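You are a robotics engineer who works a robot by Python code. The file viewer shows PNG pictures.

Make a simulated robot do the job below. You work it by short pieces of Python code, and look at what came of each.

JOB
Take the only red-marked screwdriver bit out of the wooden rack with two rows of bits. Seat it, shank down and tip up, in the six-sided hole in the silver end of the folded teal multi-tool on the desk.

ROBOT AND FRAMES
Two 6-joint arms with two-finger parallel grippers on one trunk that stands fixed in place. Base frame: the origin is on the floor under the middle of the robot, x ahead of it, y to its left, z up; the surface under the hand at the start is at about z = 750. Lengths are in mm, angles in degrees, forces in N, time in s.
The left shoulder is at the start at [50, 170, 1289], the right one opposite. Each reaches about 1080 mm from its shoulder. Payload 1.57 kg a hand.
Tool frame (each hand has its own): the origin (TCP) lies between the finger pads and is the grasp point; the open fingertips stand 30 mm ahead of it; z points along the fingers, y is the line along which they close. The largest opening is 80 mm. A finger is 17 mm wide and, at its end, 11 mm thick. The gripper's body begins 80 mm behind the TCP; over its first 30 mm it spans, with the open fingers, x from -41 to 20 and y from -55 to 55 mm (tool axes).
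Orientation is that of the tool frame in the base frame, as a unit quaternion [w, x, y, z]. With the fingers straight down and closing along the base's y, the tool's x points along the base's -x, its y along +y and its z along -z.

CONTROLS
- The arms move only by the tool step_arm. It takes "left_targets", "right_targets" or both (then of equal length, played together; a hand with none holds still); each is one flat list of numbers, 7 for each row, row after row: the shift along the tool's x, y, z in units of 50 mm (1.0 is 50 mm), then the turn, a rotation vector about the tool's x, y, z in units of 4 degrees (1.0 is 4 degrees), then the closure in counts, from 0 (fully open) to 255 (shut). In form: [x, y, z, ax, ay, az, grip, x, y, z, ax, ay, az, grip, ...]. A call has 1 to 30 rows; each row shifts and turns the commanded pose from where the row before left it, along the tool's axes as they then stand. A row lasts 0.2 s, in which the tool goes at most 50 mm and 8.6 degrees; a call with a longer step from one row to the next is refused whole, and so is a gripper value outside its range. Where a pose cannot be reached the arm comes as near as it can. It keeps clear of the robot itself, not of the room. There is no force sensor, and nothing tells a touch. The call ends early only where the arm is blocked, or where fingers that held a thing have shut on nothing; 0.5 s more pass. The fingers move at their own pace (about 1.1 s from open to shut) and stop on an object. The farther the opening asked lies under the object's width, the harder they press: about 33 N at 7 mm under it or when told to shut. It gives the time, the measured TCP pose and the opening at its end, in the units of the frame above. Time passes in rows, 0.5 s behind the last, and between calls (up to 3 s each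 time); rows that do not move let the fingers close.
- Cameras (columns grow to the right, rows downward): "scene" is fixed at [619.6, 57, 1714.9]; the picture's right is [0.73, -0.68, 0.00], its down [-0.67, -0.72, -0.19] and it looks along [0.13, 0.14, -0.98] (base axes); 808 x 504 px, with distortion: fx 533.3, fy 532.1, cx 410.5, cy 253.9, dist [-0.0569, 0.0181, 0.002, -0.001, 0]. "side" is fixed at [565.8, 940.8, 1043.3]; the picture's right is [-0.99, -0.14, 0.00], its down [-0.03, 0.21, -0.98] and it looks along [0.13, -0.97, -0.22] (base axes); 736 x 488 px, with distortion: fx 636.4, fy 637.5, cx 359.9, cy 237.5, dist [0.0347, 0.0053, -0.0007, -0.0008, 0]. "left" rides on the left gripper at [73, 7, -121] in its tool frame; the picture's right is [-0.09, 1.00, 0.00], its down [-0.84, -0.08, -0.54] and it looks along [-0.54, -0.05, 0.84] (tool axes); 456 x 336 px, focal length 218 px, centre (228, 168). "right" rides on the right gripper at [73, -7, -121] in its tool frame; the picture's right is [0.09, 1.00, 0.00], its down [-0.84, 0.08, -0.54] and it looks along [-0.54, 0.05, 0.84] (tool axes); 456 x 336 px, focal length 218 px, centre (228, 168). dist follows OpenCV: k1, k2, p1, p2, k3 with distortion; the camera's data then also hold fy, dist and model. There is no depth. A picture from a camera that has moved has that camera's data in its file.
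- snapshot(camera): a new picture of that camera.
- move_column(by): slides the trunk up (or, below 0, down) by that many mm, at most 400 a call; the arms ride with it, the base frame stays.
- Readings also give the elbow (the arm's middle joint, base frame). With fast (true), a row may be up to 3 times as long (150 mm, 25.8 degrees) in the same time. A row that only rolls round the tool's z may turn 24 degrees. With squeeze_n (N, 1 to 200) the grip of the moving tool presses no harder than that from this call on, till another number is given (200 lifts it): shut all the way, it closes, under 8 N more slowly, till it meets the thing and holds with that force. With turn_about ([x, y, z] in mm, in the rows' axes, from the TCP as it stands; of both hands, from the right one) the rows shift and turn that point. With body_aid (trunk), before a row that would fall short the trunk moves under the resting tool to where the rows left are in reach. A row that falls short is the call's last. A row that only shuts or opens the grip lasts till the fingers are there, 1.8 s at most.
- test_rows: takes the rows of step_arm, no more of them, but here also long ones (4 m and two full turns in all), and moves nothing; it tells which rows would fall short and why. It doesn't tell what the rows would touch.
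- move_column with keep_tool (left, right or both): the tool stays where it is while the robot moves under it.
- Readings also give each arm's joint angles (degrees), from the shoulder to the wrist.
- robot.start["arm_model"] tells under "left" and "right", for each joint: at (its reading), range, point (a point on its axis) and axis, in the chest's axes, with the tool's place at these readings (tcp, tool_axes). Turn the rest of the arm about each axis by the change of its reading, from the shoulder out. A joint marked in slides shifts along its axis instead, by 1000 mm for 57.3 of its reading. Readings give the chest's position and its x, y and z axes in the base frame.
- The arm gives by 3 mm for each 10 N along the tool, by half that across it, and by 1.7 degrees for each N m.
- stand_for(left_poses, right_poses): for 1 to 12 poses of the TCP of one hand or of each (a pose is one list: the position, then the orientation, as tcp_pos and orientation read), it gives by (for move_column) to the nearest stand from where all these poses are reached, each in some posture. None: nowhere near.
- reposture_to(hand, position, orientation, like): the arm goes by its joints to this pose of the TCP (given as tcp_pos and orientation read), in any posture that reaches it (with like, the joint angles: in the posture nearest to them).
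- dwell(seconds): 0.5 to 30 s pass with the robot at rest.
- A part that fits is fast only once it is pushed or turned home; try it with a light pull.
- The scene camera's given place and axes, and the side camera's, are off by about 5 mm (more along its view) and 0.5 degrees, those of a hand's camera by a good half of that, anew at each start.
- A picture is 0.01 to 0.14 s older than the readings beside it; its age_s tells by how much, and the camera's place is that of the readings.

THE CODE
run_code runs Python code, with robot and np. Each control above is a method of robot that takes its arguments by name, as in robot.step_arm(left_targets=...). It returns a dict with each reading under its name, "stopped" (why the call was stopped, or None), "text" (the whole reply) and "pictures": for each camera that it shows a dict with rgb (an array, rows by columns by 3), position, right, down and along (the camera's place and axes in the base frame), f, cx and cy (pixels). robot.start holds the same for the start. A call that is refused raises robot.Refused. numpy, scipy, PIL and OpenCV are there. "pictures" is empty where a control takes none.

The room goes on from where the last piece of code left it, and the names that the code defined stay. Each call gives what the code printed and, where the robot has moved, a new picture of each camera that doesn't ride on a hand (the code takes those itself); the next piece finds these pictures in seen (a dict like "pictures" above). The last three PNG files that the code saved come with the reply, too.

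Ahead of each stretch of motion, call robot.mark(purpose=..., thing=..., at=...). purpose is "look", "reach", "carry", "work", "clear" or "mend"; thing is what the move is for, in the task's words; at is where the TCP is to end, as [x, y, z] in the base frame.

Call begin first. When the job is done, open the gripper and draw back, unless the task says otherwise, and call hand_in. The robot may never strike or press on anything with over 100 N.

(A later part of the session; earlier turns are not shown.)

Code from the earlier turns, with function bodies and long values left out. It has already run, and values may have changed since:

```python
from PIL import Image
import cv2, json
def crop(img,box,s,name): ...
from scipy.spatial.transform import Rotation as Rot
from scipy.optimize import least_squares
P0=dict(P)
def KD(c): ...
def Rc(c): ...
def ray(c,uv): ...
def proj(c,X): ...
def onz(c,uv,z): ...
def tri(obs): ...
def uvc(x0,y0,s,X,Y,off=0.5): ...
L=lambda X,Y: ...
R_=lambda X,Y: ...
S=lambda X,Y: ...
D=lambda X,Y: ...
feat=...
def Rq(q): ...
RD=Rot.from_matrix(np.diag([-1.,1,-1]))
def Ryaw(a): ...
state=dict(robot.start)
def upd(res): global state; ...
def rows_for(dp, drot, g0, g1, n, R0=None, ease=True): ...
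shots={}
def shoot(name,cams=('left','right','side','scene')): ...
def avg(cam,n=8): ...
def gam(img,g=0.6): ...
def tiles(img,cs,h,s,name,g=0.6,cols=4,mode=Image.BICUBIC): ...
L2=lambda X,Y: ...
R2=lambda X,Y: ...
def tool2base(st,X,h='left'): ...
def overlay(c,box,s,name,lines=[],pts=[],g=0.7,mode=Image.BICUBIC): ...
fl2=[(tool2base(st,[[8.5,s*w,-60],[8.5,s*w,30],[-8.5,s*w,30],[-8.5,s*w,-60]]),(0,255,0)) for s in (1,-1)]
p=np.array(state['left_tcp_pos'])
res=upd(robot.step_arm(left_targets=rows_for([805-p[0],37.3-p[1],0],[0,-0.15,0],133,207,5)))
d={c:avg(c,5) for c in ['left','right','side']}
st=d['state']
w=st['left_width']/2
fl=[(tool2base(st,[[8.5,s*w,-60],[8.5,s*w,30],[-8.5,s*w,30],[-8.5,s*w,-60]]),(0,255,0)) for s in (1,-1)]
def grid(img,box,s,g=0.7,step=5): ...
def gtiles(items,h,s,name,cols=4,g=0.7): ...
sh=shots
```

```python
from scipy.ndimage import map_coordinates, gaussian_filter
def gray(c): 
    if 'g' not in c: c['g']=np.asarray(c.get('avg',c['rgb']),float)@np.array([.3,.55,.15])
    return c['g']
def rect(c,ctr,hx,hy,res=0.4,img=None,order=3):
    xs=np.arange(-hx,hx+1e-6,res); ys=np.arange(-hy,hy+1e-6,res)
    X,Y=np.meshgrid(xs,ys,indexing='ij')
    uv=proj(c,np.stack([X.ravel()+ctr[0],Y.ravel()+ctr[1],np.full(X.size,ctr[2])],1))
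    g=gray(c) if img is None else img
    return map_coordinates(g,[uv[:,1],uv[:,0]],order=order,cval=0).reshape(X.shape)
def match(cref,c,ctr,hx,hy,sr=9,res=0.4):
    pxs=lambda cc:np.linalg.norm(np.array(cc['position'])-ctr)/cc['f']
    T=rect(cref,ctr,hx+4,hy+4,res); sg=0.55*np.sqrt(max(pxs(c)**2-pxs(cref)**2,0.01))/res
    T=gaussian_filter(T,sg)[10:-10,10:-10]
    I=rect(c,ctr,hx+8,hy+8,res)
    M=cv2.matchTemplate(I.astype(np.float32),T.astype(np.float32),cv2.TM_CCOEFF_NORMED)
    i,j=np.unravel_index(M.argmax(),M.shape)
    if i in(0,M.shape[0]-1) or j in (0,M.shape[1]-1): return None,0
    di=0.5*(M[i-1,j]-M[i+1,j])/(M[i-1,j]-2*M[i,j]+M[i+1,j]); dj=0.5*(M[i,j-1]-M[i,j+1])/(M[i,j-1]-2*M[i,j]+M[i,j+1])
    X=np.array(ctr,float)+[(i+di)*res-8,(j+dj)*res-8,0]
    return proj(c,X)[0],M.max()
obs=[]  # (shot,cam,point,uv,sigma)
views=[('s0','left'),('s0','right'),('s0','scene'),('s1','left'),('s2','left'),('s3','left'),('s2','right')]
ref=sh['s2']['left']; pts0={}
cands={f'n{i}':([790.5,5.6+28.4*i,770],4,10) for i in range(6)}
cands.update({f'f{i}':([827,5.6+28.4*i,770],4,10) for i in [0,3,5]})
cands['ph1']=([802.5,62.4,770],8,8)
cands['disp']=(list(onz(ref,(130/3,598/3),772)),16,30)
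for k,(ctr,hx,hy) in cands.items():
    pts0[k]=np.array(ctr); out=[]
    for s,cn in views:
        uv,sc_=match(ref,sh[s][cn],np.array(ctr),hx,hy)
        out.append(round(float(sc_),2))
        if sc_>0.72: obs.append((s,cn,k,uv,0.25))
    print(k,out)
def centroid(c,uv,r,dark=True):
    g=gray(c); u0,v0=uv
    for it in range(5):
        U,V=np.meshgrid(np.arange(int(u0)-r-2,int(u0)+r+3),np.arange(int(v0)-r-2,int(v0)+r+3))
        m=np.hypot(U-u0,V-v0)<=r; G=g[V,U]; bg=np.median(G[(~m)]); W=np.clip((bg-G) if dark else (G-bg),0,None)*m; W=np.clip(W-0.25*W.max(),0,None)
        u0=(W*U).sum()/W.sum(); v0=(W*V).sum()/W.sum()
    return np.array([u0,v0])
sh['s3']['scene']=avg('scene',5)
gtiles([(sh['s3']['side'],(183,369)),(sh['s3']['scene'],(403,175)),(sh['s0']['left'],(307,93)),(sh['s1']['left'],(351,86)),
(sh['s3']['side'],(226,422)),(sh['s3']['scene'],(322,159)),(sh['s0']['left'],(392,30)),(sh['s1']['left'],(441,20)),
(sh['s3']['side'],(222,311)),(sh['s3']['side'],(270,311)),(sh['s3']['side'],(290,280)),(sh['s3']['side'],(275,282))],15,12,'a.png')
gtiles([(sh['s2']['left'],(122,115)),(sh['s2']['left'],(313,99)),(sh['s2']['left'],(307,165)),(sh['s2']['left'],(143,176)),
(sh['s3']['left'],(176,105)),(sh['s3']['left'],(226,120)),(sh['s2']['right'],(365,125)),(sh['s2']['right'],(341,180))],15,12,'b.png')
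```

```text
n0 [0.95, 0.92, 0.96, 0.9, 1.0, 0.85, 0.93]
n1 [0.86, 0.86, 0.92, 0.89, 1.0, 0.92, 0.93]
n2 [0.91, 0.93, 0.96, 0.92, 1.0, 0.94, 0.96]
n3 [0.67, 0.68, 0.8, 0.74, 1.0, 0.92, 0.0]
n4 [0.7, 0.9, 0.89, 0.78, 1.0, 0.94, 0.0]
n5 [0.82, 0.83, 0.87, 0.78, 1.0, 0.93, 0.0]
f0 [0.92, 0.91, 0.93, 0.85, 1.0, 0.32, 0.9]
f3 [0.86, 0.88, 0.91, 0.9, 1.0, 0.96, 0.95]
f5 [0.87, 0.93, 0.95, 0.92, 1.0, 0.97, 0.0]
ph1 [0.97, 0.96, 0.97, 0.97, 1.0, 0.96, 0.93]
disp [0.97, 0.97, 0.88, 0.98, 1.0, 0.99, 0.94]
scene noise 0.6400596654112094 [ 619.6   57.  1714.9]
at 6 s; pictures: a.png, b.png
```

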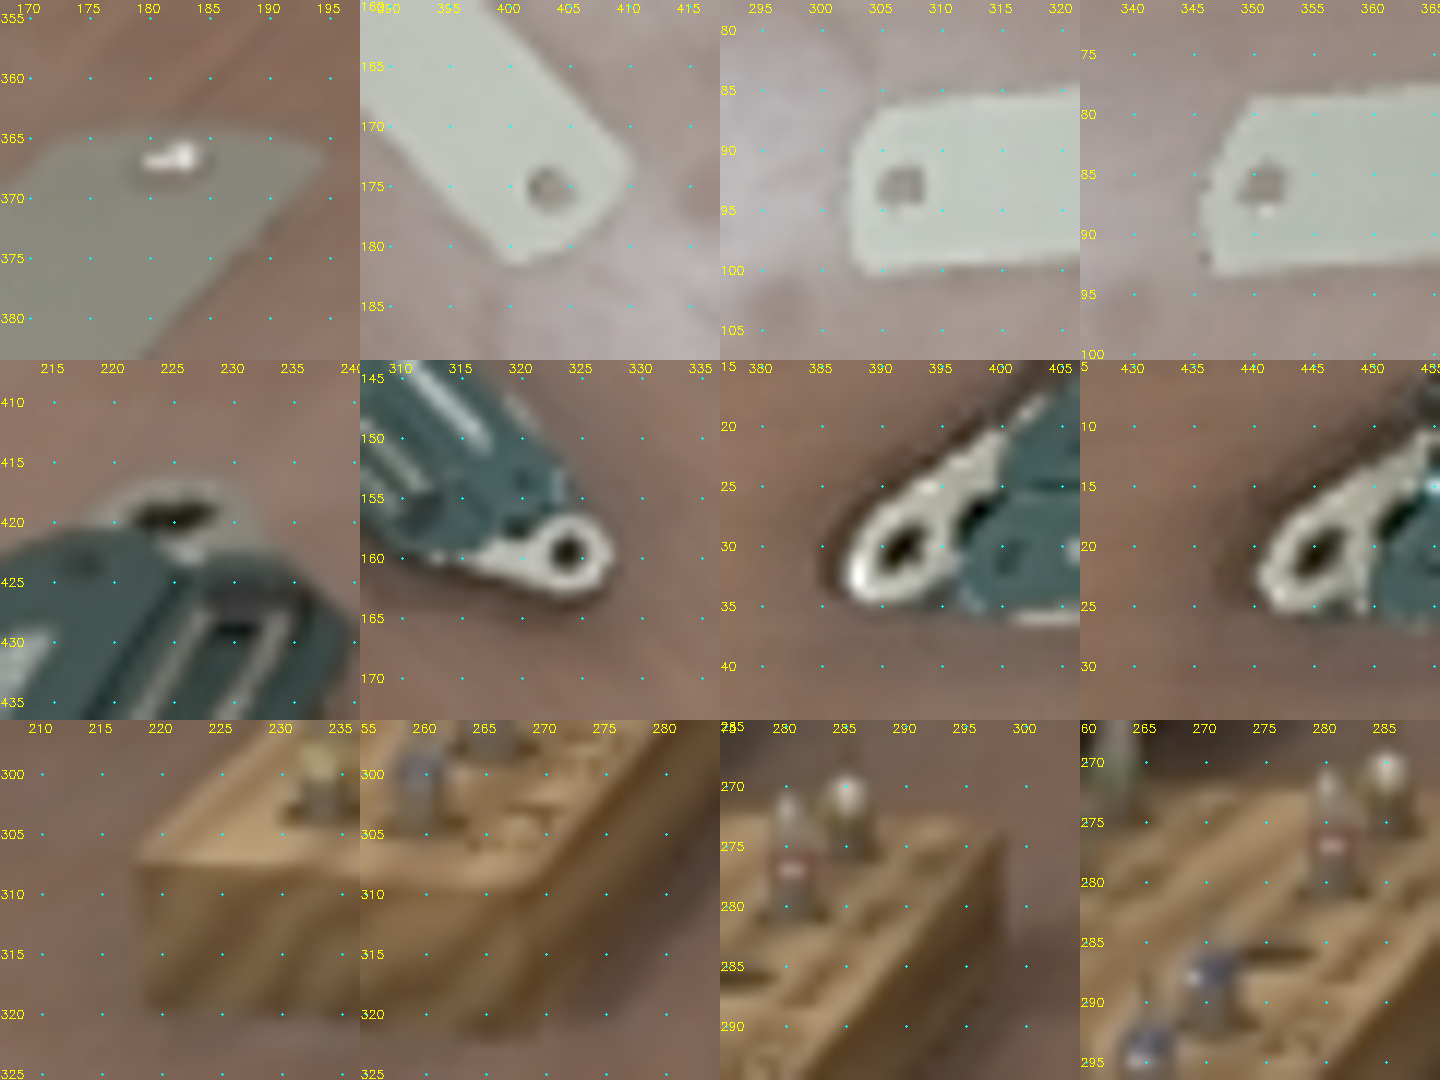

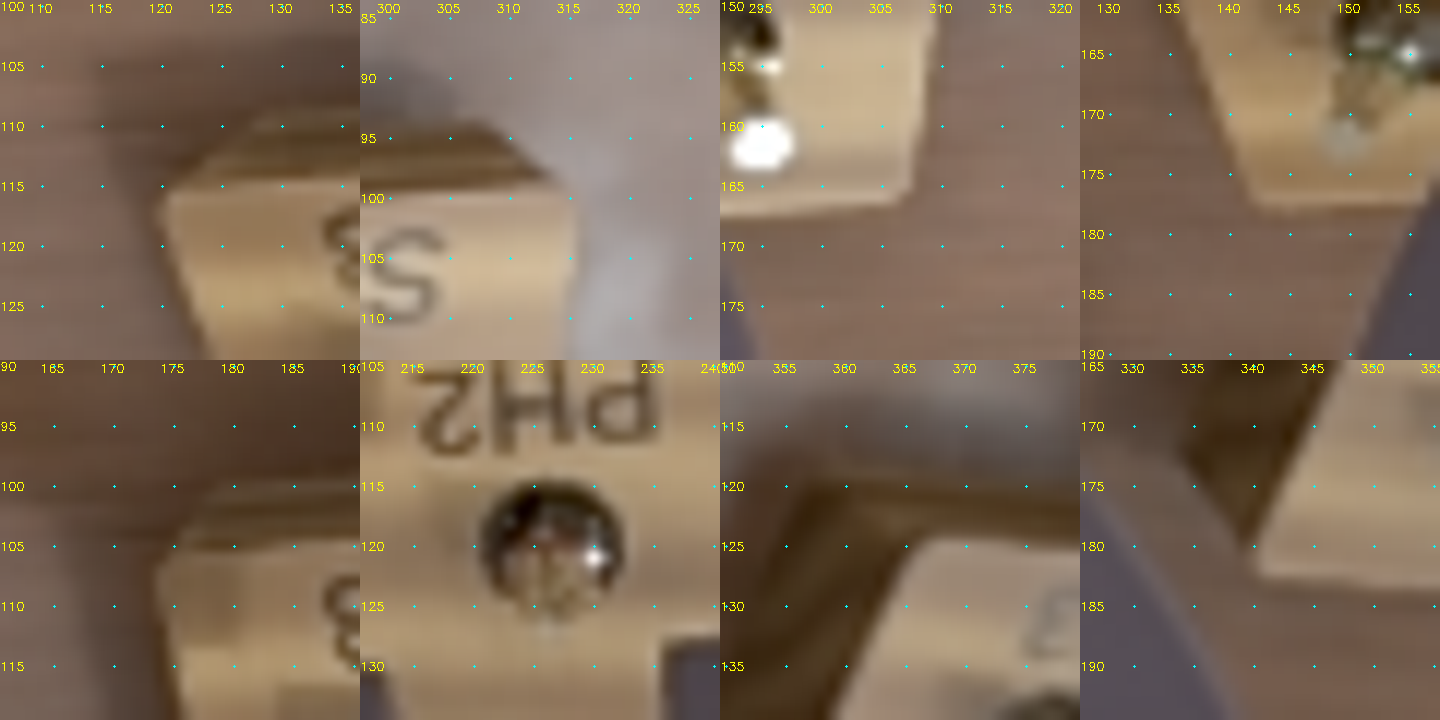

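```python
obs_auto=list(obs)
man=[('s3','side','ph1',(275.4,285.9),.4),
('s3','side','rul',(181.8,367.2),.6),('s3','scene','rul',(403.4,175.3),.3),('s0','left','rul',(306.7,93.1),.3),('s1','left','rul',(350.7,86.1),.3),
('s3','side','hole',(224.9,419.5),.3),('s3','scene','hole',(323.8,159.5),.25),('s0','left','hole',(391.8,30.1),.3),('s1','left','hole',(445.3,20.5),.3),
('s3','side','cfl',(217.7,307.3),.6),('s3','side','cnl',(269.3,309.2),.6),('s3','side','cnr',(298.3,273.0),.6),
('s2','left','cnr',(120.2,115.5),.6),('s2','left','cnl',(315.8,98.8),.6),('s2','left','cfl',(307.2,166.2),.6),('s2','left','cfr',(142,178),.6),
('s3','left','cnr',(173.8,105.7),.6),('s2','right','cnr',(366.3,124.1),.6),('s2','right','cfr',(340.2,182.4),.6),
('s3','left','ph2',(226.5,120.5),.3),('s2','left','ph2',tuple(uvc(130,110,11,479,215)),.4),('s3','side','ph2',(280.6,280.5),.4),('s0','scene','ph2',tuple(uvc(420,150,5,371,731)),.4),
('s3','left','tip',(226.5,127.3),.6),('s2','left','tip',tuple(uvc(130,110,11,442,290)),.6),('s2','right','tip',tuple(uvc(360,125,12,654,327)),.4),('s3','side','tip',(280.1,270.5),.6),
('s0','scene','piv1',tuple(feat['piv1'][0][1]),.4),('s0','side','piv1',tuple(feat['piv1'][1][1]),.4),('s0','scene','piv2',tuple(feat['piv2'][0][1]),.4),('s0','side','piv2',tuple(feat['piv2'][1][1]),.4),
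('s3','side','scr',(217.3,423.4),.4),('s3','scene','scr',(320,153.5),.4),('s0','left','scr',(400.8,30.8),.4)]
for k,kk in [('c_near_right','cnr'),('c_near_left','cnl'),('c_far_left','cfl'),('c_far_right','cfr')]:
    for c,uv in feat[k]:
        cn=[n for n in P0 if P0[n] is c][0]
        if cn!='side': man.append(('s0',cn,kk,tuple(uv),.6))
# finger observations: (shot,cam,hand,sx,sy,uv,sigma)
fobs=[('s0','left','left',1,-1,(168.3,133.3),.3),('s0','left','left',1,1,(281.6,124.3),.3),('s2','left','left',1,-1,(196.6,131.2),.3),('s2','left','left',1,1,(251.6,126.6),.3),
('s3','left','left',1,-1,(212.6,129.7),.3),('s3','left','left',1,1,(235.6,127.9),.3),('s2','right','right',1,-1,(176.8,125.5),.3),('s2','right','right',1,1,(283.5,135.4),.3),
('s0','left','left',-1,-1,(173.4,153.5),.7),('s2','left','left',-1,-1,(199.9,151),.7),
('s0','side','left',1,1,(254.4,100.3),.4),('s0','side','left',-1,-1,(261.2,100.1),.4),('s0','side','left',1,-1,(273.4,100.1),.4),('s0','side','right',1,1,(307.4,98.4),.4),('s0','side','right',-1,-1,(308.4,98.4),.4),
('s2','side','left',1,1,(277.2,265.0),.5),('s2','side','left',1,-1,(284.8,257.7),.5),('s3','side','left',1,1,(285.2,253.9),.5),('s2','side','right',1,1,(309.6,233.3),.4),('s2','side','right',-1,-1,(310.2,223.5),.4)]
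obs=obs_auto+man
from scipy.sparse import lil_matrix
def mount(h):
    s=1 if h=='left' else -1
    c=sh['s0'][h]; st=sh['s0']['state']; R=Rq(st[h+'_orientation'])
    return R.inv().apply(c['position']-np.array(st[h+'_tcp_pos'])), Rc(c)@R.as_matrix()
for s in sh:
    for h in ['left','right']:
        c=sh[s][h]; st=sh[s]['state']; R=Rq(st[h+'_orientation'])
        print(s,h,R.inv().apply(c['position']-np.array(st[h+'_tcp_pos'])),(Rc(c)@R.as_matrix()).round(4).ravel().tolist())
```

```text
s0 left [  72.14    8.3  -119.86] [-0.0914, 0.9958, -0.0017, -0.8363, -0.0777, -0.5428, -0.5407, -0.0482, 0.8399]
s0 right [  72.65   -5.25 -122.87] [0.0916, 0.9958, 0.0008, -0.836, 0.0773, -0.5433, -0.541, 0.0491, 0.8396]
s1 left [  72.19    6.63 -121.27] [-0.0928, 0.9957, 0.0029, -0.837, -0.0764, -0.5419, -0.5393, -0.0527, 0.8404]
s1 right [  72.55   -5.25 -122.87] [0.0918, 0.9958, 0.0006, -0.8365, 0.0774, -0.5425, -0.5402, 0.0493, 0.8401]
s2 left [  73.7     5.65 -121.61] [-0.0896, 0.996, -0.0008, -0.8384, -0.0759, -0.5398, -0.5377, -0.0477, 0.8418]
s2 right [  74.84   -5.16 -120.96] [0.0924, 0.9957, 0.0021, -0.8369, 0.0788, -0.5416, -0.5395, 0.0483, 0.8406]
s3 left [  73.76    6.51 -121.67] [-0.0908, 0.9959, -0.001, -0.8373, -0.0769, -0.5413, -0.5392, -0.0483, 0.8408]
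s3 right [  74.94   -5.16 -120.96] [0.0924, 0.9957, 0.0022, -0.837, 0.0788, -0.5415, -0.5394, 0.0482, 0.8407]
at 6 s; pictures: none, as the robot has not moved
```

```python
def orth(R):
    u,s,vt=np.linalg.svd(np.array(R,float)); return u@vt
MP={'left':np.array([73.,6.7,-121]),'right':np.array([73.,-6.7,-121])}
MR={'left':orth([[-0.0914,0.9958,0],[-0.8372,-0.0768,-0.5415],[-0.5392,-0.0495,0.8407]]),'right':orth([[0.0914,0.9958,0],[-0.8372,0.0768,-0.5415],[-0.5392,0.0495,0.8407]])}
alias={('s1','right'):'s0',('s3','right'):'s2'}
rv=lambda v:Rot.from_rotvec(v,degrees=True).as_matrix()
class BA:
    def __init__(s,obs,fobs,tobs=[],extra=None,init=None):
        s.obs,s.fobs,s.tobs,s.extra=obs,fobs,tobs,extra; s.idx={}; s.x=[]
        def add(k,v):
            if k not in s.idx:
                if init is not None and k in init.idx: v=init.get(k)
                s.idx[k]=slice(len(s.x),len(s.x)+len(v)); s.x+=list(v)
        for c in ['left','right','scene','side']: add('m_'+c,np.zeros(7))
        add('fing',[8.3,0.8,30])
        for n in dict.fromkeys(o[2] for o in obs):
            oo=[(sh[o[0]][o[1]],np.array(o[3])) for o in obs if o[2]==n]; add('p_'+n,tri(oo)[0])
        for o in tobs: add('t_'+o[2],[0,0,35])
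        s.poses=[]
        for sn,h in [(o[0],o[1]) for o in obs if o[1] in MP]+[(o[0],o[2]) for o in fobs]+[(o[0],o[1]) for o in fobs+tobs if o[1] in MP]+[(o[0],'left') for o in tobs]:
            k=(alias.get((sn,h),sn),h)
            if k not in s.poses: s.poses.append(k); add(k,np.zeros(6))
        s.x=np.array(s.x,float)
    def get(s,k,x=None): return (s.x if x is None else x)[s.idx[k]]
    def pose(s,sn,h='left',x=None):
        k=(alias.get((sn,h),sn),h); st=sh[k[0]]['state']; d=s.get(k,x) if k in s.idx else np.zeros(6)
        return np.array(st[h+'_tcp_pos'])+d[:3], rv(d[3:])@Rq(st[h+'_orientation']).as_matrix()
    def cam(s,sn,cn,x=None,pose=None):
        c=dict(sh[sn][cn]); m=s.get('m_'+cn,x)
        if cn in MP:
            p,R=pose or s.pose(sn,cn,x); Rk=MR[cn]@R.T; o=p+R@MP[cn]
        else: Rk=Rc(c); o=np.array(c['position'])
        o=o+Rk.T@m[:3]; Rk=rv(m[3:6])@Rk
        c.update(position=o,right=Rk[0],down=Rk[1],along=Rk[2]); c['fy']=c.get('fy',c['f'])*(1+m[6]/100); c['f']=c['f']*(1+m[6]/100); return c
    def res(s,x,show=False):
        r=[]; C={}
        def cam(sn,cn):
            if (sn,cn) not in C: C[sn,cn]=s.cam(sn,cn,x)
            return C[sn,cn]
        for sn,cn,n,uv,sg in s.obs:
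            e=fproj(cam(sn,cn),s.get('p_'+n,x))-uv; r+=list(e/sg)
            if show and abs(e).max()>2.2*sg: print(sn,cn,n,e)
        F=s.get('fing',x)
        for sn,cn,h,sx,sy,uv,sg in s.fobs:
            p,R=s.pose(sn,h,x); X=p+R@[sx*F[0],sy*(sh[sn]['state'][h+'_width']/2+F[1]),F[2]]
            e=fproj(cam(sn,cn),X)-uv; r+=list(e/sg)
            if show and abs(e).max()>2*sg: print('F',sn,cn,h,sx,sy,e)
        for sn,cn,n,uv,sg in s.tobs:
            p,R=s.pose(sn,'left',x); e=fproj(cam(sn,cn),p+R@s.get('t_'+n,x))-uv; r+=list(e/sg)
            if show: print('T',sn,cn,n,e)
        r+=list((F-[8.3,0.8,30])/[0.5,1,0.5])
        for c in MP: r+=list(s.get('m_'+c,x)/[2.5,2.5,4,.3,.3,.3,.2])
        for c in ['scene','side']: r+=list(s.get('m_'+c,x)/[4,4,8,.45,.45,.45,.2])
        for k in s.poses:
            d=s.get(k,x); r+=list(d/[.7,.7,.7,.12,.12,.12]); p,R=s.pose(*k,x)
            if k[1] in sh[k[0]]:
                c=sh[k[0]][k[1]]; r+=list((p+R@MP[k[1]]-c['position'])/.8); r+=list(Rot.from_matrix(Rc(c).T@MR[k[1]]@R.T).as_rotvec(degrees=True)/.12)
        zs=[s.get('p_'+n,x)[2] for n in ['n0','n1','n2','n3','n4','n5','f0','f3','f5','ph1','ph2']]; r+=list((np.array(zs)-np.mean(zs))/.15)
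        if s.extra: r+=list(s.extra(s,x))
        return np.array(r)
    def solve(s):
        o=least_squares(s.res,s.x,loss='soft_l1',f_scale=1.5,max_nfev=25); s.x=o.x; s.cov=np.linalg.pinv(o.jac.T@o.jac); print('cost',2*o.cost,len(o.fun),len(s.x)); s.res(s.x,True); return s
    def show(s,keys=None):
        for k,i in s.idx.items():
            if keys is None or k in keys:
                if isinstance(k,tuple):
                    p,R=s.pose(*k); print(k,p,(Rot.from_matrix(R)*RD.inv()).as_rotvec(degrees=True),np.sqrt(np.diag(s.cov)[i]))
                else: print(k,s.x[i],np.sqrt(np.diag(s.cov)[i]))
def fproj(c,X):
    d=X-c['position']; z=d@c['along']; x=d@c['right']/z; y=d@c['down']/z
    if 'dist' in c:
        k1,k2,p1,p2,_=c['dist']; r2=x*x+y*y; k=1+k1*r2+k2*r2*r2
        x,y=x*k+2*p1*x*y+p2*(r2+2*x*x),y*k+p1*(r2+2*y*y)+2*p2*x*y
    return np.array([c['f']*x+c['cx'],c['fy']*y+c['cy']])
import time; t0=time.time()
B=BA(obs,fobs).solve(); B.show(); print(time.time()-t0)
```

```text
cost 63.123524621151844 382 133
m_left [ 2.24  0.75  5.21  0.16 -0.    0.35  0.07] [0.36 0.48 0.8  0.13 0.12 0.1  0.19]
m_right [-0.91  1.61 -3.93  0.    0.08  0.37  0.02] [0.45 0.57 0.88 0.15 0.13 0.11 0.19]
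m_scene [ 0.06 -0.18 -5.91 -0.09  0.    0.33 -0.11] [3.1  3.32 2.88 0.19 0.19 0.11 0.21]
m_side [ 0.37 -3.84 -1.64  0.28 -0.28  0.19 -0.06] [1.75 2.08 2.97 0.12 0.1  0.13 0.2 ]
fing [ 8.19  0.95 29.95] [0.17 0.12 0.49]
p_n0 [794.7    8.37 769.22] [0.49 0.39 0.78]
p_n1 [794.54  36.36 769.22] [0.49 0.39 0.79]
p_n2 [794.32  64.35 769.22] [0.5  0.4  0.79]
p_n3 [794.19  92.34 769.22] [0.51 0.42 0.79]
p_n4 [794.01 120.26 769.24] [0.53 0.46 0.79]
p_n5 [793.78 148.14 769.24] [0.55 0.51 0.79]
p_f0 [830.75   8.43 769.2 ] [0.51 0.41 0.79]
p_f3 [830.13  92.42 769.24] [0.53 0.44 0.79]
p_f5 [829.79 148.31 769.23] [0.57 0.53 0.79]
p_ph1 [806.19  64.37 769.2 ] [0.5  0.4  0.78]
p_disp [ 878.34 -131.55  769.53] [0.65 0.52 0.99]
p_rul [844.78 319.04 752.08] [0.81 0.88 1.16]
p_hole [752.07 442.75 763.23] [0.92 1.13 1.17]
p_cfl [858.79 166.24 768.75] [0.77 0.74 1.08]
p_cnl [789.26 165.48 769.04] [0.68 0.7  1.06]
p_cnr [789.55  -8.84 768.54] [0.54 0.48 0.92]
p_cfr [858.59  -8.81 769.85] [0.72 0.57 1.1 ]
p_ph2 [806.53  36.49 769.23] [0.52 0.43 0.78]
p_tip [806.53  36.79 784.98] [0.53 0.47 0.84]
p_piv1 [754.11 540.73 766.83] [1.13 1.5  1.42]
p_piv2 [738.   540.72 767.19] [1.12 1.51 1.43]
p_scr [754.21 455.64 766.37] [0.96 1.2  1.22]
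('s0', 'left') [ 793.88  169.2  1067.85] [ 0.07  0.06 -0.06] [0.43 0.51 0.47 0.07 0.07 0.06]
('s0', 'right') [ 798.83 -141.09 1067.56] [ 0.07  0.08 -0.02] [0.44 0.53 0.56 0.07 0.08 0.07]
('s1', 'left') [ 800.99   86.   1068.05] [ 0.25  0.26 -0.03] [0.44 0.41 0.43 0.07 0.07 0.06]
('s2', 'left') [800.53  86.68 843.25] [ 0.01  0.28 -0.04] [0.36 0.35 0.37 0.07 0.08 0.06]
('s3', 'left') [804.66  36.2  843.14] [-0.1   0.1  -0.06] [0.35 0.33 0.39 0.07 0.08 0.06]
('s2', 'right') [ 798.29 -140.68  843.41] [0.05 0.09 0.04] [0.46 0.47 0.44 0.08 0.08 0.07]
7.126564025878906
at 6 s; pictures: none, as the robot has not moved
```

```python
robot.mark(purpose='reach',thing='red-marked screwdriver bit',at=[805,36.4,801.3])
res=upd(robot.move_column(by=-41.8))
def take(name,n=4,cams=('left','right','side')):
    d={c:avg(c,n) for c in cams}; d['state']=dict(state); sh[name]=d; return d
d=take('s4')
def addviews(sn,cn,Bm,keys,thr=0.75):
    c=Bm.cam(sn,cn); cref=Bm.cam('s2','left'); out=[]
    for k in keys:
        uv,sc_=match(cref,c,Bm.get('p_'+k).copy(),*cands[k][1:]); out.append((k,round(float(sc_),2)))
        if sc_>thr: obs.append((sn,cn,k,uv,0.25))
    print(out)
addviews('s4','left',B,list(cands))
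Image.fromarray(grid(d['left']['avg'],(190,110,260,170),16)).save('a.png')
Image.fromarray(grid(d['side']['avg'],(255,250,305,295),20)).save('b.png')
Image.fromarray(grid(d['right']['avg'],(376,130,456,210),12)).save('c.png')
```

```text
t 6.8 pos [805.0, 34.8, 801.2] rot [-0.11  0.11 -0.11] w 14.9 stopped None J [-10.0, 0.0, 9.7, 11.3, 0.1, -90.0, 10.0]
left noise 3.4985323989754877 [731.3  42.8 922.9]
right noise 3.2018268820017117 [ 726.4 -147.2  921.8]
side noise 0.6025696959854233 [ 565.8  940.8 1043.3]
[('n0', 0.84), ('n1', 0.89), ('n2', 0.93), ('n3', 0.92), ('n4', 0.96), ('n5', 0.96), ('f0', 0.0), ('f3', 0.96), ('f5', 0.96), ('ph1', 0.96), ('disp', 0.98)]
at 7 s; pictures: scene, side, a.png, b.png, c.png
```

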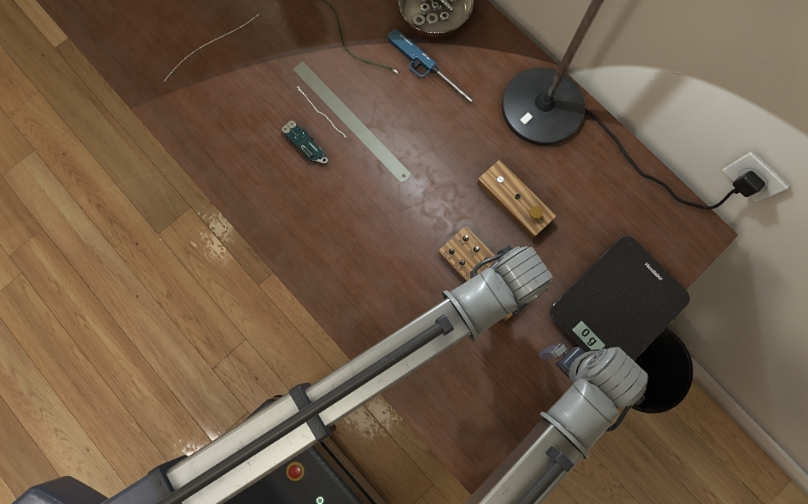

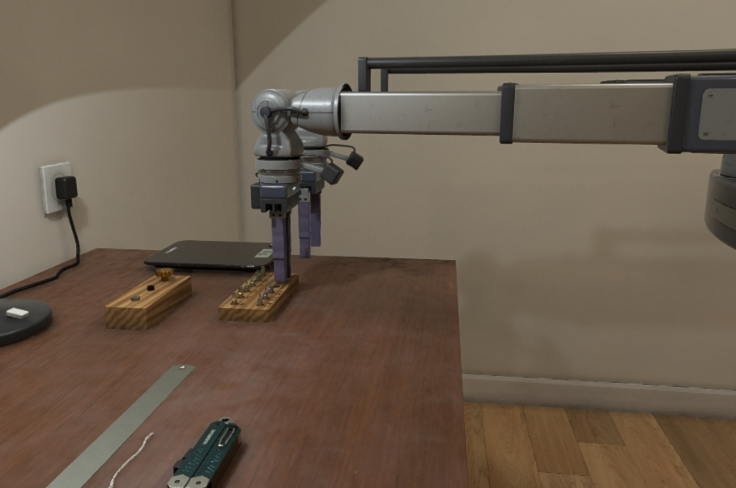

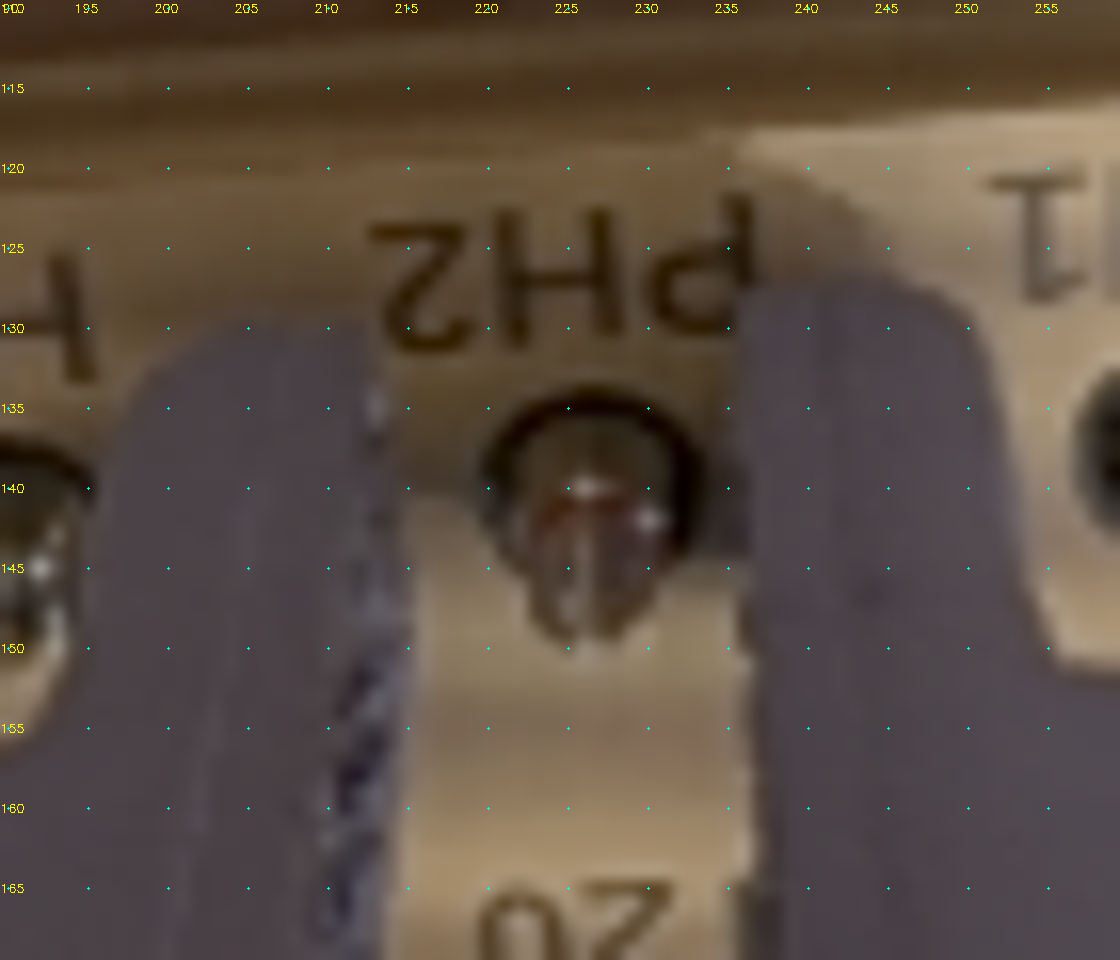

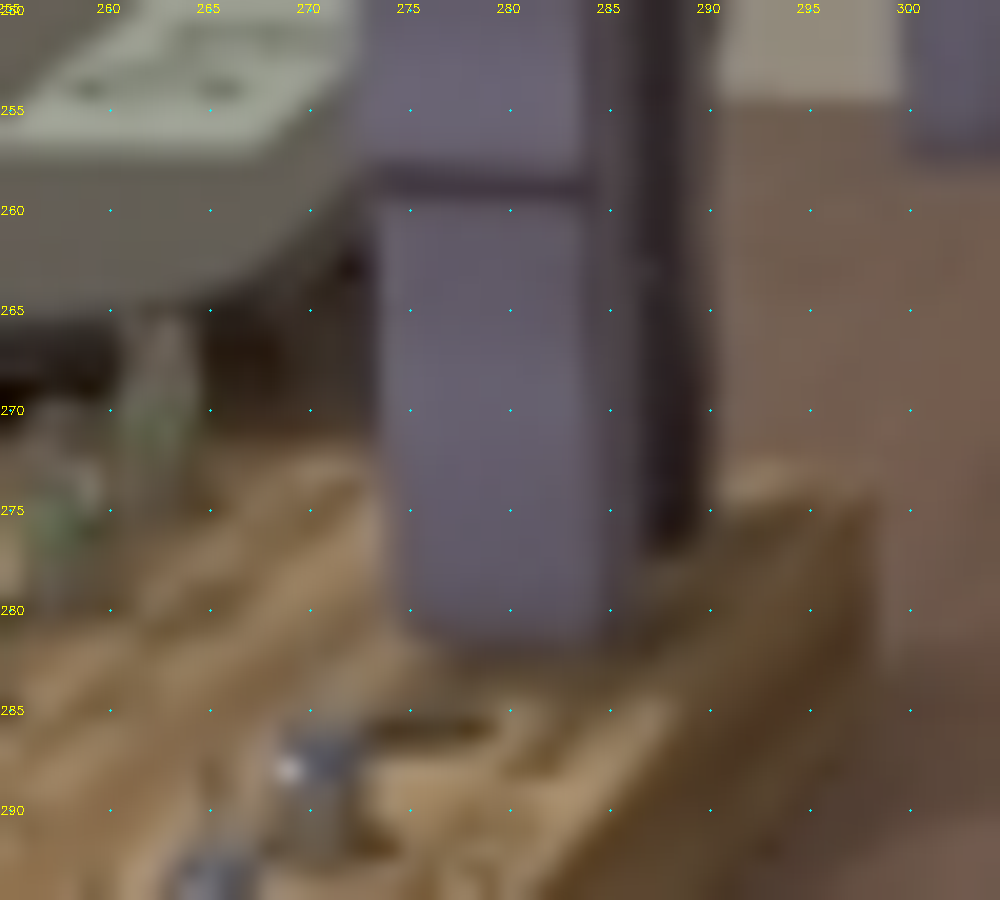

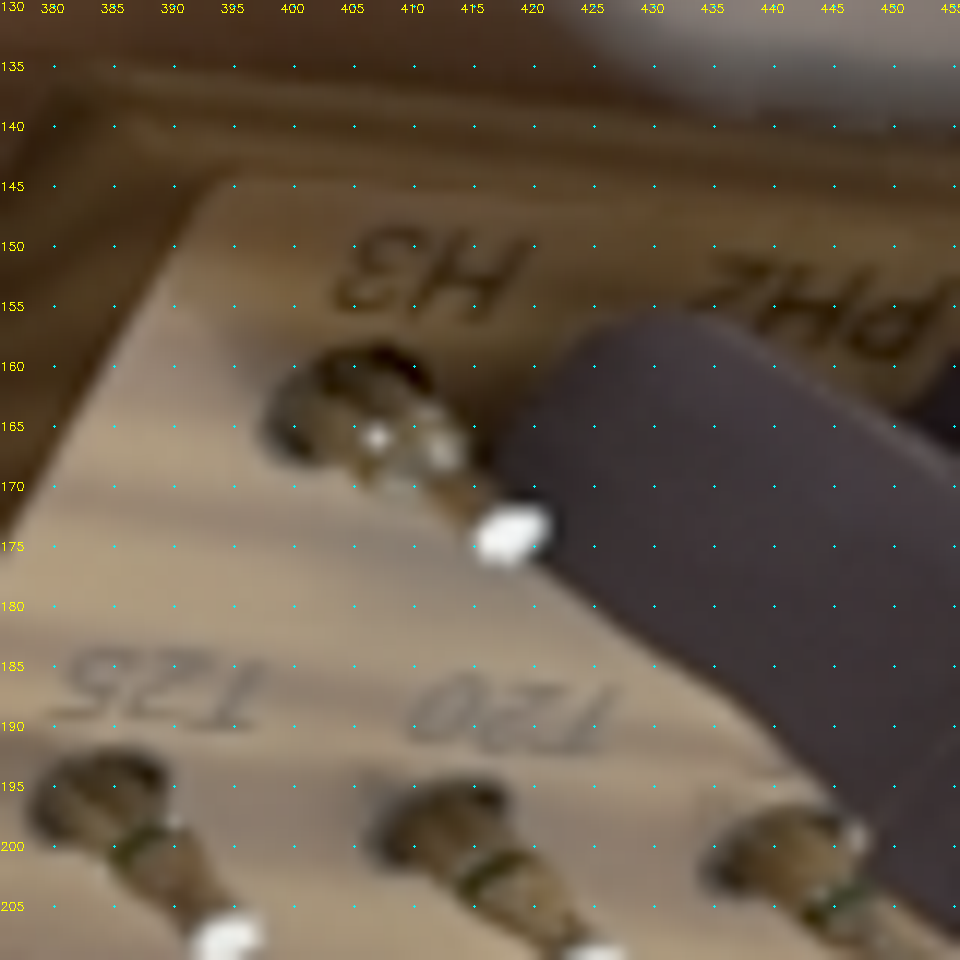

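```python
obs+=[('s4','left','ph2',(226.5,140.0),.3),('s4','left','tip',(226.1,149.8),.6)]
fobs+=[('s4','side','left',1,1,(286.2,280.9),.6)]
B=BA(obs,fobs,init=B).solve(); B.show([('s4','left'),('s3','left'),'p_ph2','p_tip','m_left'])
p,R=B.pose('s4'); off=R.T@(B.get('p_ph2')-p); print('hole mouth in tool',off,'tip',R.T@(B.get('p_tip')-p))
assert abs(off[1])<1.5 and 31<off[2]<33.2
robot.mark(purpose='reach',thing='red-marked screwdriver bit',at=[805,36.6,801.3])
rows=[0,float(off[1])/50,0,0,0,0,215, 0,0,0,0,0,0,255, 0,0,0,0,0,0,255]
res=upd(robot.step_arm(left_targets=rows,squeeze_n=22))
print(res['text'])
d=take('s5')
Image.fromarray(grid(d['left']['avg'],(190,110,260,170),16)).save('a.png')
Image.fromarray(grid(d['side']['avg'],(255,250,305,295),20)).save('b.png')
```

```text
cost 69.39539061801881 420 139
m_left [ 2.2   0.6   5.35  0.18 -0.02  0.36  0.05] [0.34 0.46 0.77 0.12 0.12 0.09 0.19]
p_ph2 [806.62  36.47 768.58] [0.47 0.36 0.75]
p_tip [806.68  36.63 784.37] [0.48 0.41 0.81]
('s3', 'left') [804.82  36.15 842.97] [-0.09  0.1  -0.07] [0.31 0.3  0.33 0.07 0.08 0.06]
('s4', 'left') [804.38  35.74 801.29] [-0.13  0.11 -0.07] [0.34 0.32 0.34 0.07 0.08 0.06]
hole mouth in tool [-2.31  0.81 32.7 ] tip [-2.33  0.93 16.92]
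t 8.3 pos [804.9, 37.3, 801.8] rot [0.11 0.   0.  ] w 5.5 stopped None J [-10.0, 0.0, 9.7, 11.3, -0.2, -90.0, 10.0]
t: 8.3
left_tcp_pos: [804.9, 37.3, 801.8]
left_orientation: [0.0, 0.0, 1.0, 0.001]
left_width: 5.5
left_joint angles: [-10.0, 0.0, 9.7, 11.3, -0.2, -90.0, 10.0]
left_elbow: [705.3, 55.8, 1021.0]
right_tcp_pos: [798.1, -141.1, 801.4]
right_orientation: [-0.001, 0.0, 1.0, 0.001]
right_width: 79.8
right_joint angles: [-2.2, 0.0, 8.5, 11.4, 0.0, -90.0, 2.3]
right_elbow: [697.8, -147.9, 1020.8]
left joints allow a turn about the tool's z of: [180.0, -160.0]
trunk travel left (down, up): [-527.0, 443.0]
chest position: [1.2, 1.2, 1022.1]
chest axes: [[1.0, 0.0, -0.0009], [0.0, 1.0, 0.0002], [0.0009, -0.0002, 1.0]]
left noise 3.027741043682319 [732.9  42.4 922.1]
right noise 3.366359344290202 [ 726.4 -147.2  921.8]
side noise 0.6031325329072615 [ 565.8  940.8 1043.3]
at 8 s; pictures: scene, side, a.png, b.png
```

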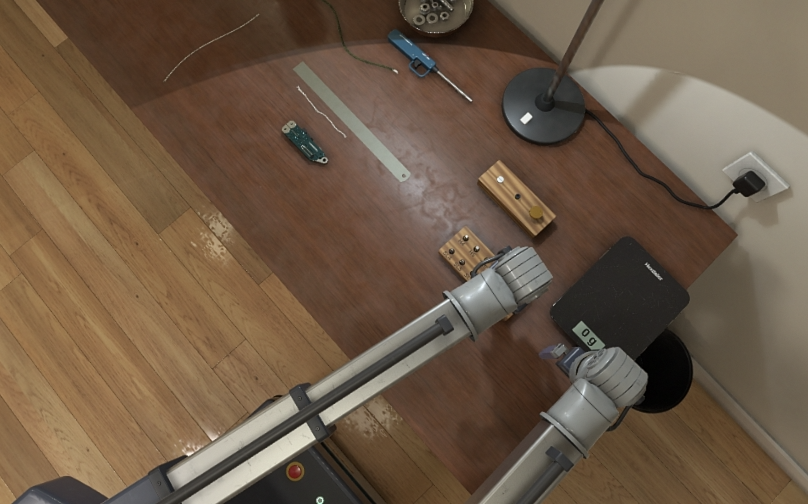

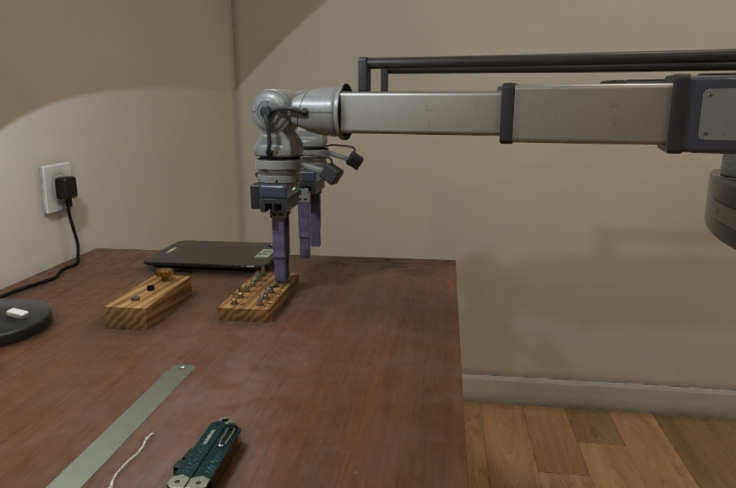

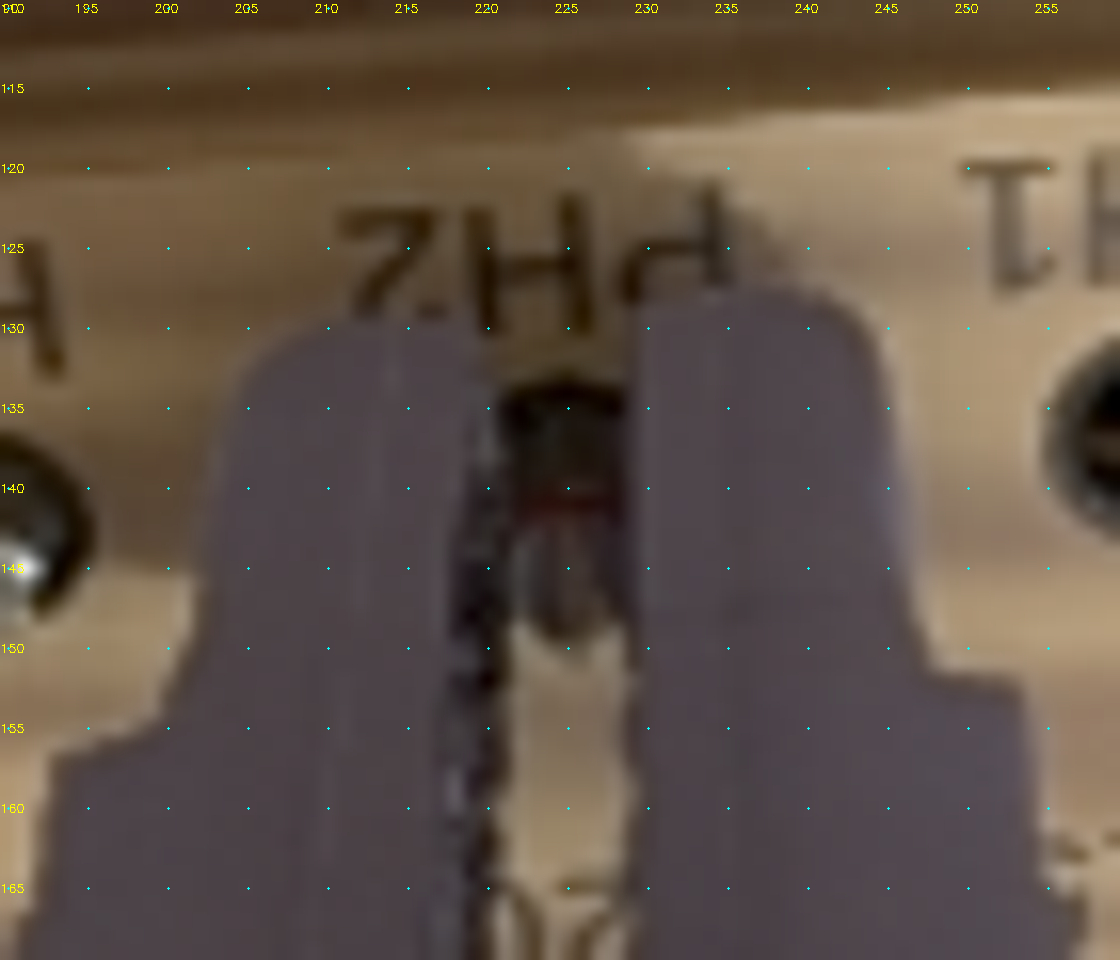

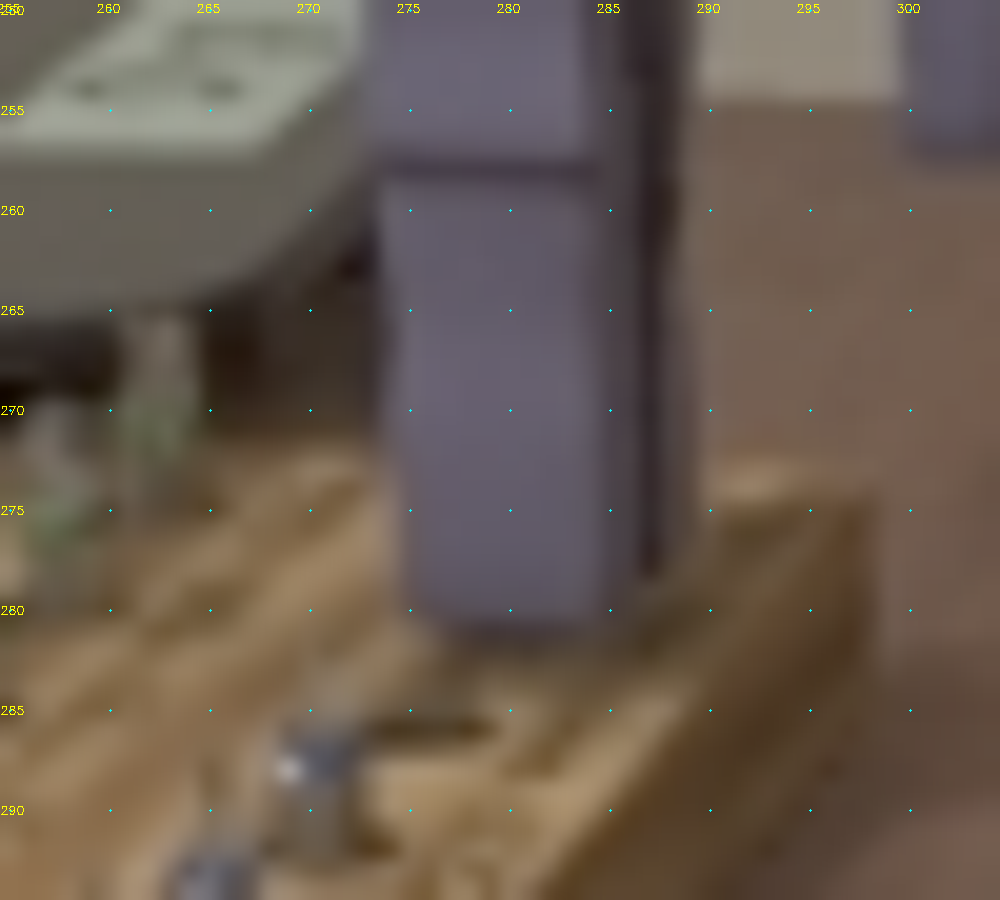

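```python
addviews('s5','left',B,[k for k in cands if k not in('n0','n1','f0')])
robot.mark(purpose='carry',thing='red-marked screwdriver bit',at=[805,36.6,841.3])
res=upd(robot.move_column(by=40))
d=take('s6',6)
addviews('s6','left',B,[k for k in cands if k not in('f0',)])
Image.fromarray(grid(d['left']['avg'],(190,105,260,165),16)).save('a.png')
Image.fromarray(grid(d['side']['avg'],(255,240,305,290),20)).save('b.png')
Image.fromarray(grid(d['right']['avg'],(376,120,456,200),12)).save('c.png')
```

```text
[('n2', 0.96), ('n3', 0.93), ('n4', 0.95), ('n5', 0.94), ('f3', 0.94), ('f5', 0.96), ('ph1', 0.96), ('disp', 0.98)]
t 9.4 pos [805.4, 37.8, 840.9] rot [ 0.11 -0.11  0.  ] w 5.5 stopped None J [-10.0, 0.0, 9.7, 11.3, -0.2, -89.9, 10.0]
left noise 2.211519647590975 [731.7  43.4 961.9]
right noise 2.5642499594004993 [ 725.1 -147.1  961.5]
side noise 0.6629310621077827 [ 565.8  940.8 1043.3]
[('n0', 0.89), ('n1', 0.92), ('n2', 0.97), ('n3', 0.92), ('n4', 0.95), ('n5', 0.95), ('f3', 0.97), ('f5', 0.95), ('ph1', 0.96), ('disp', 0.99)]
at 9 s; pictures: scene, side, a.png, b.png, c.png
```

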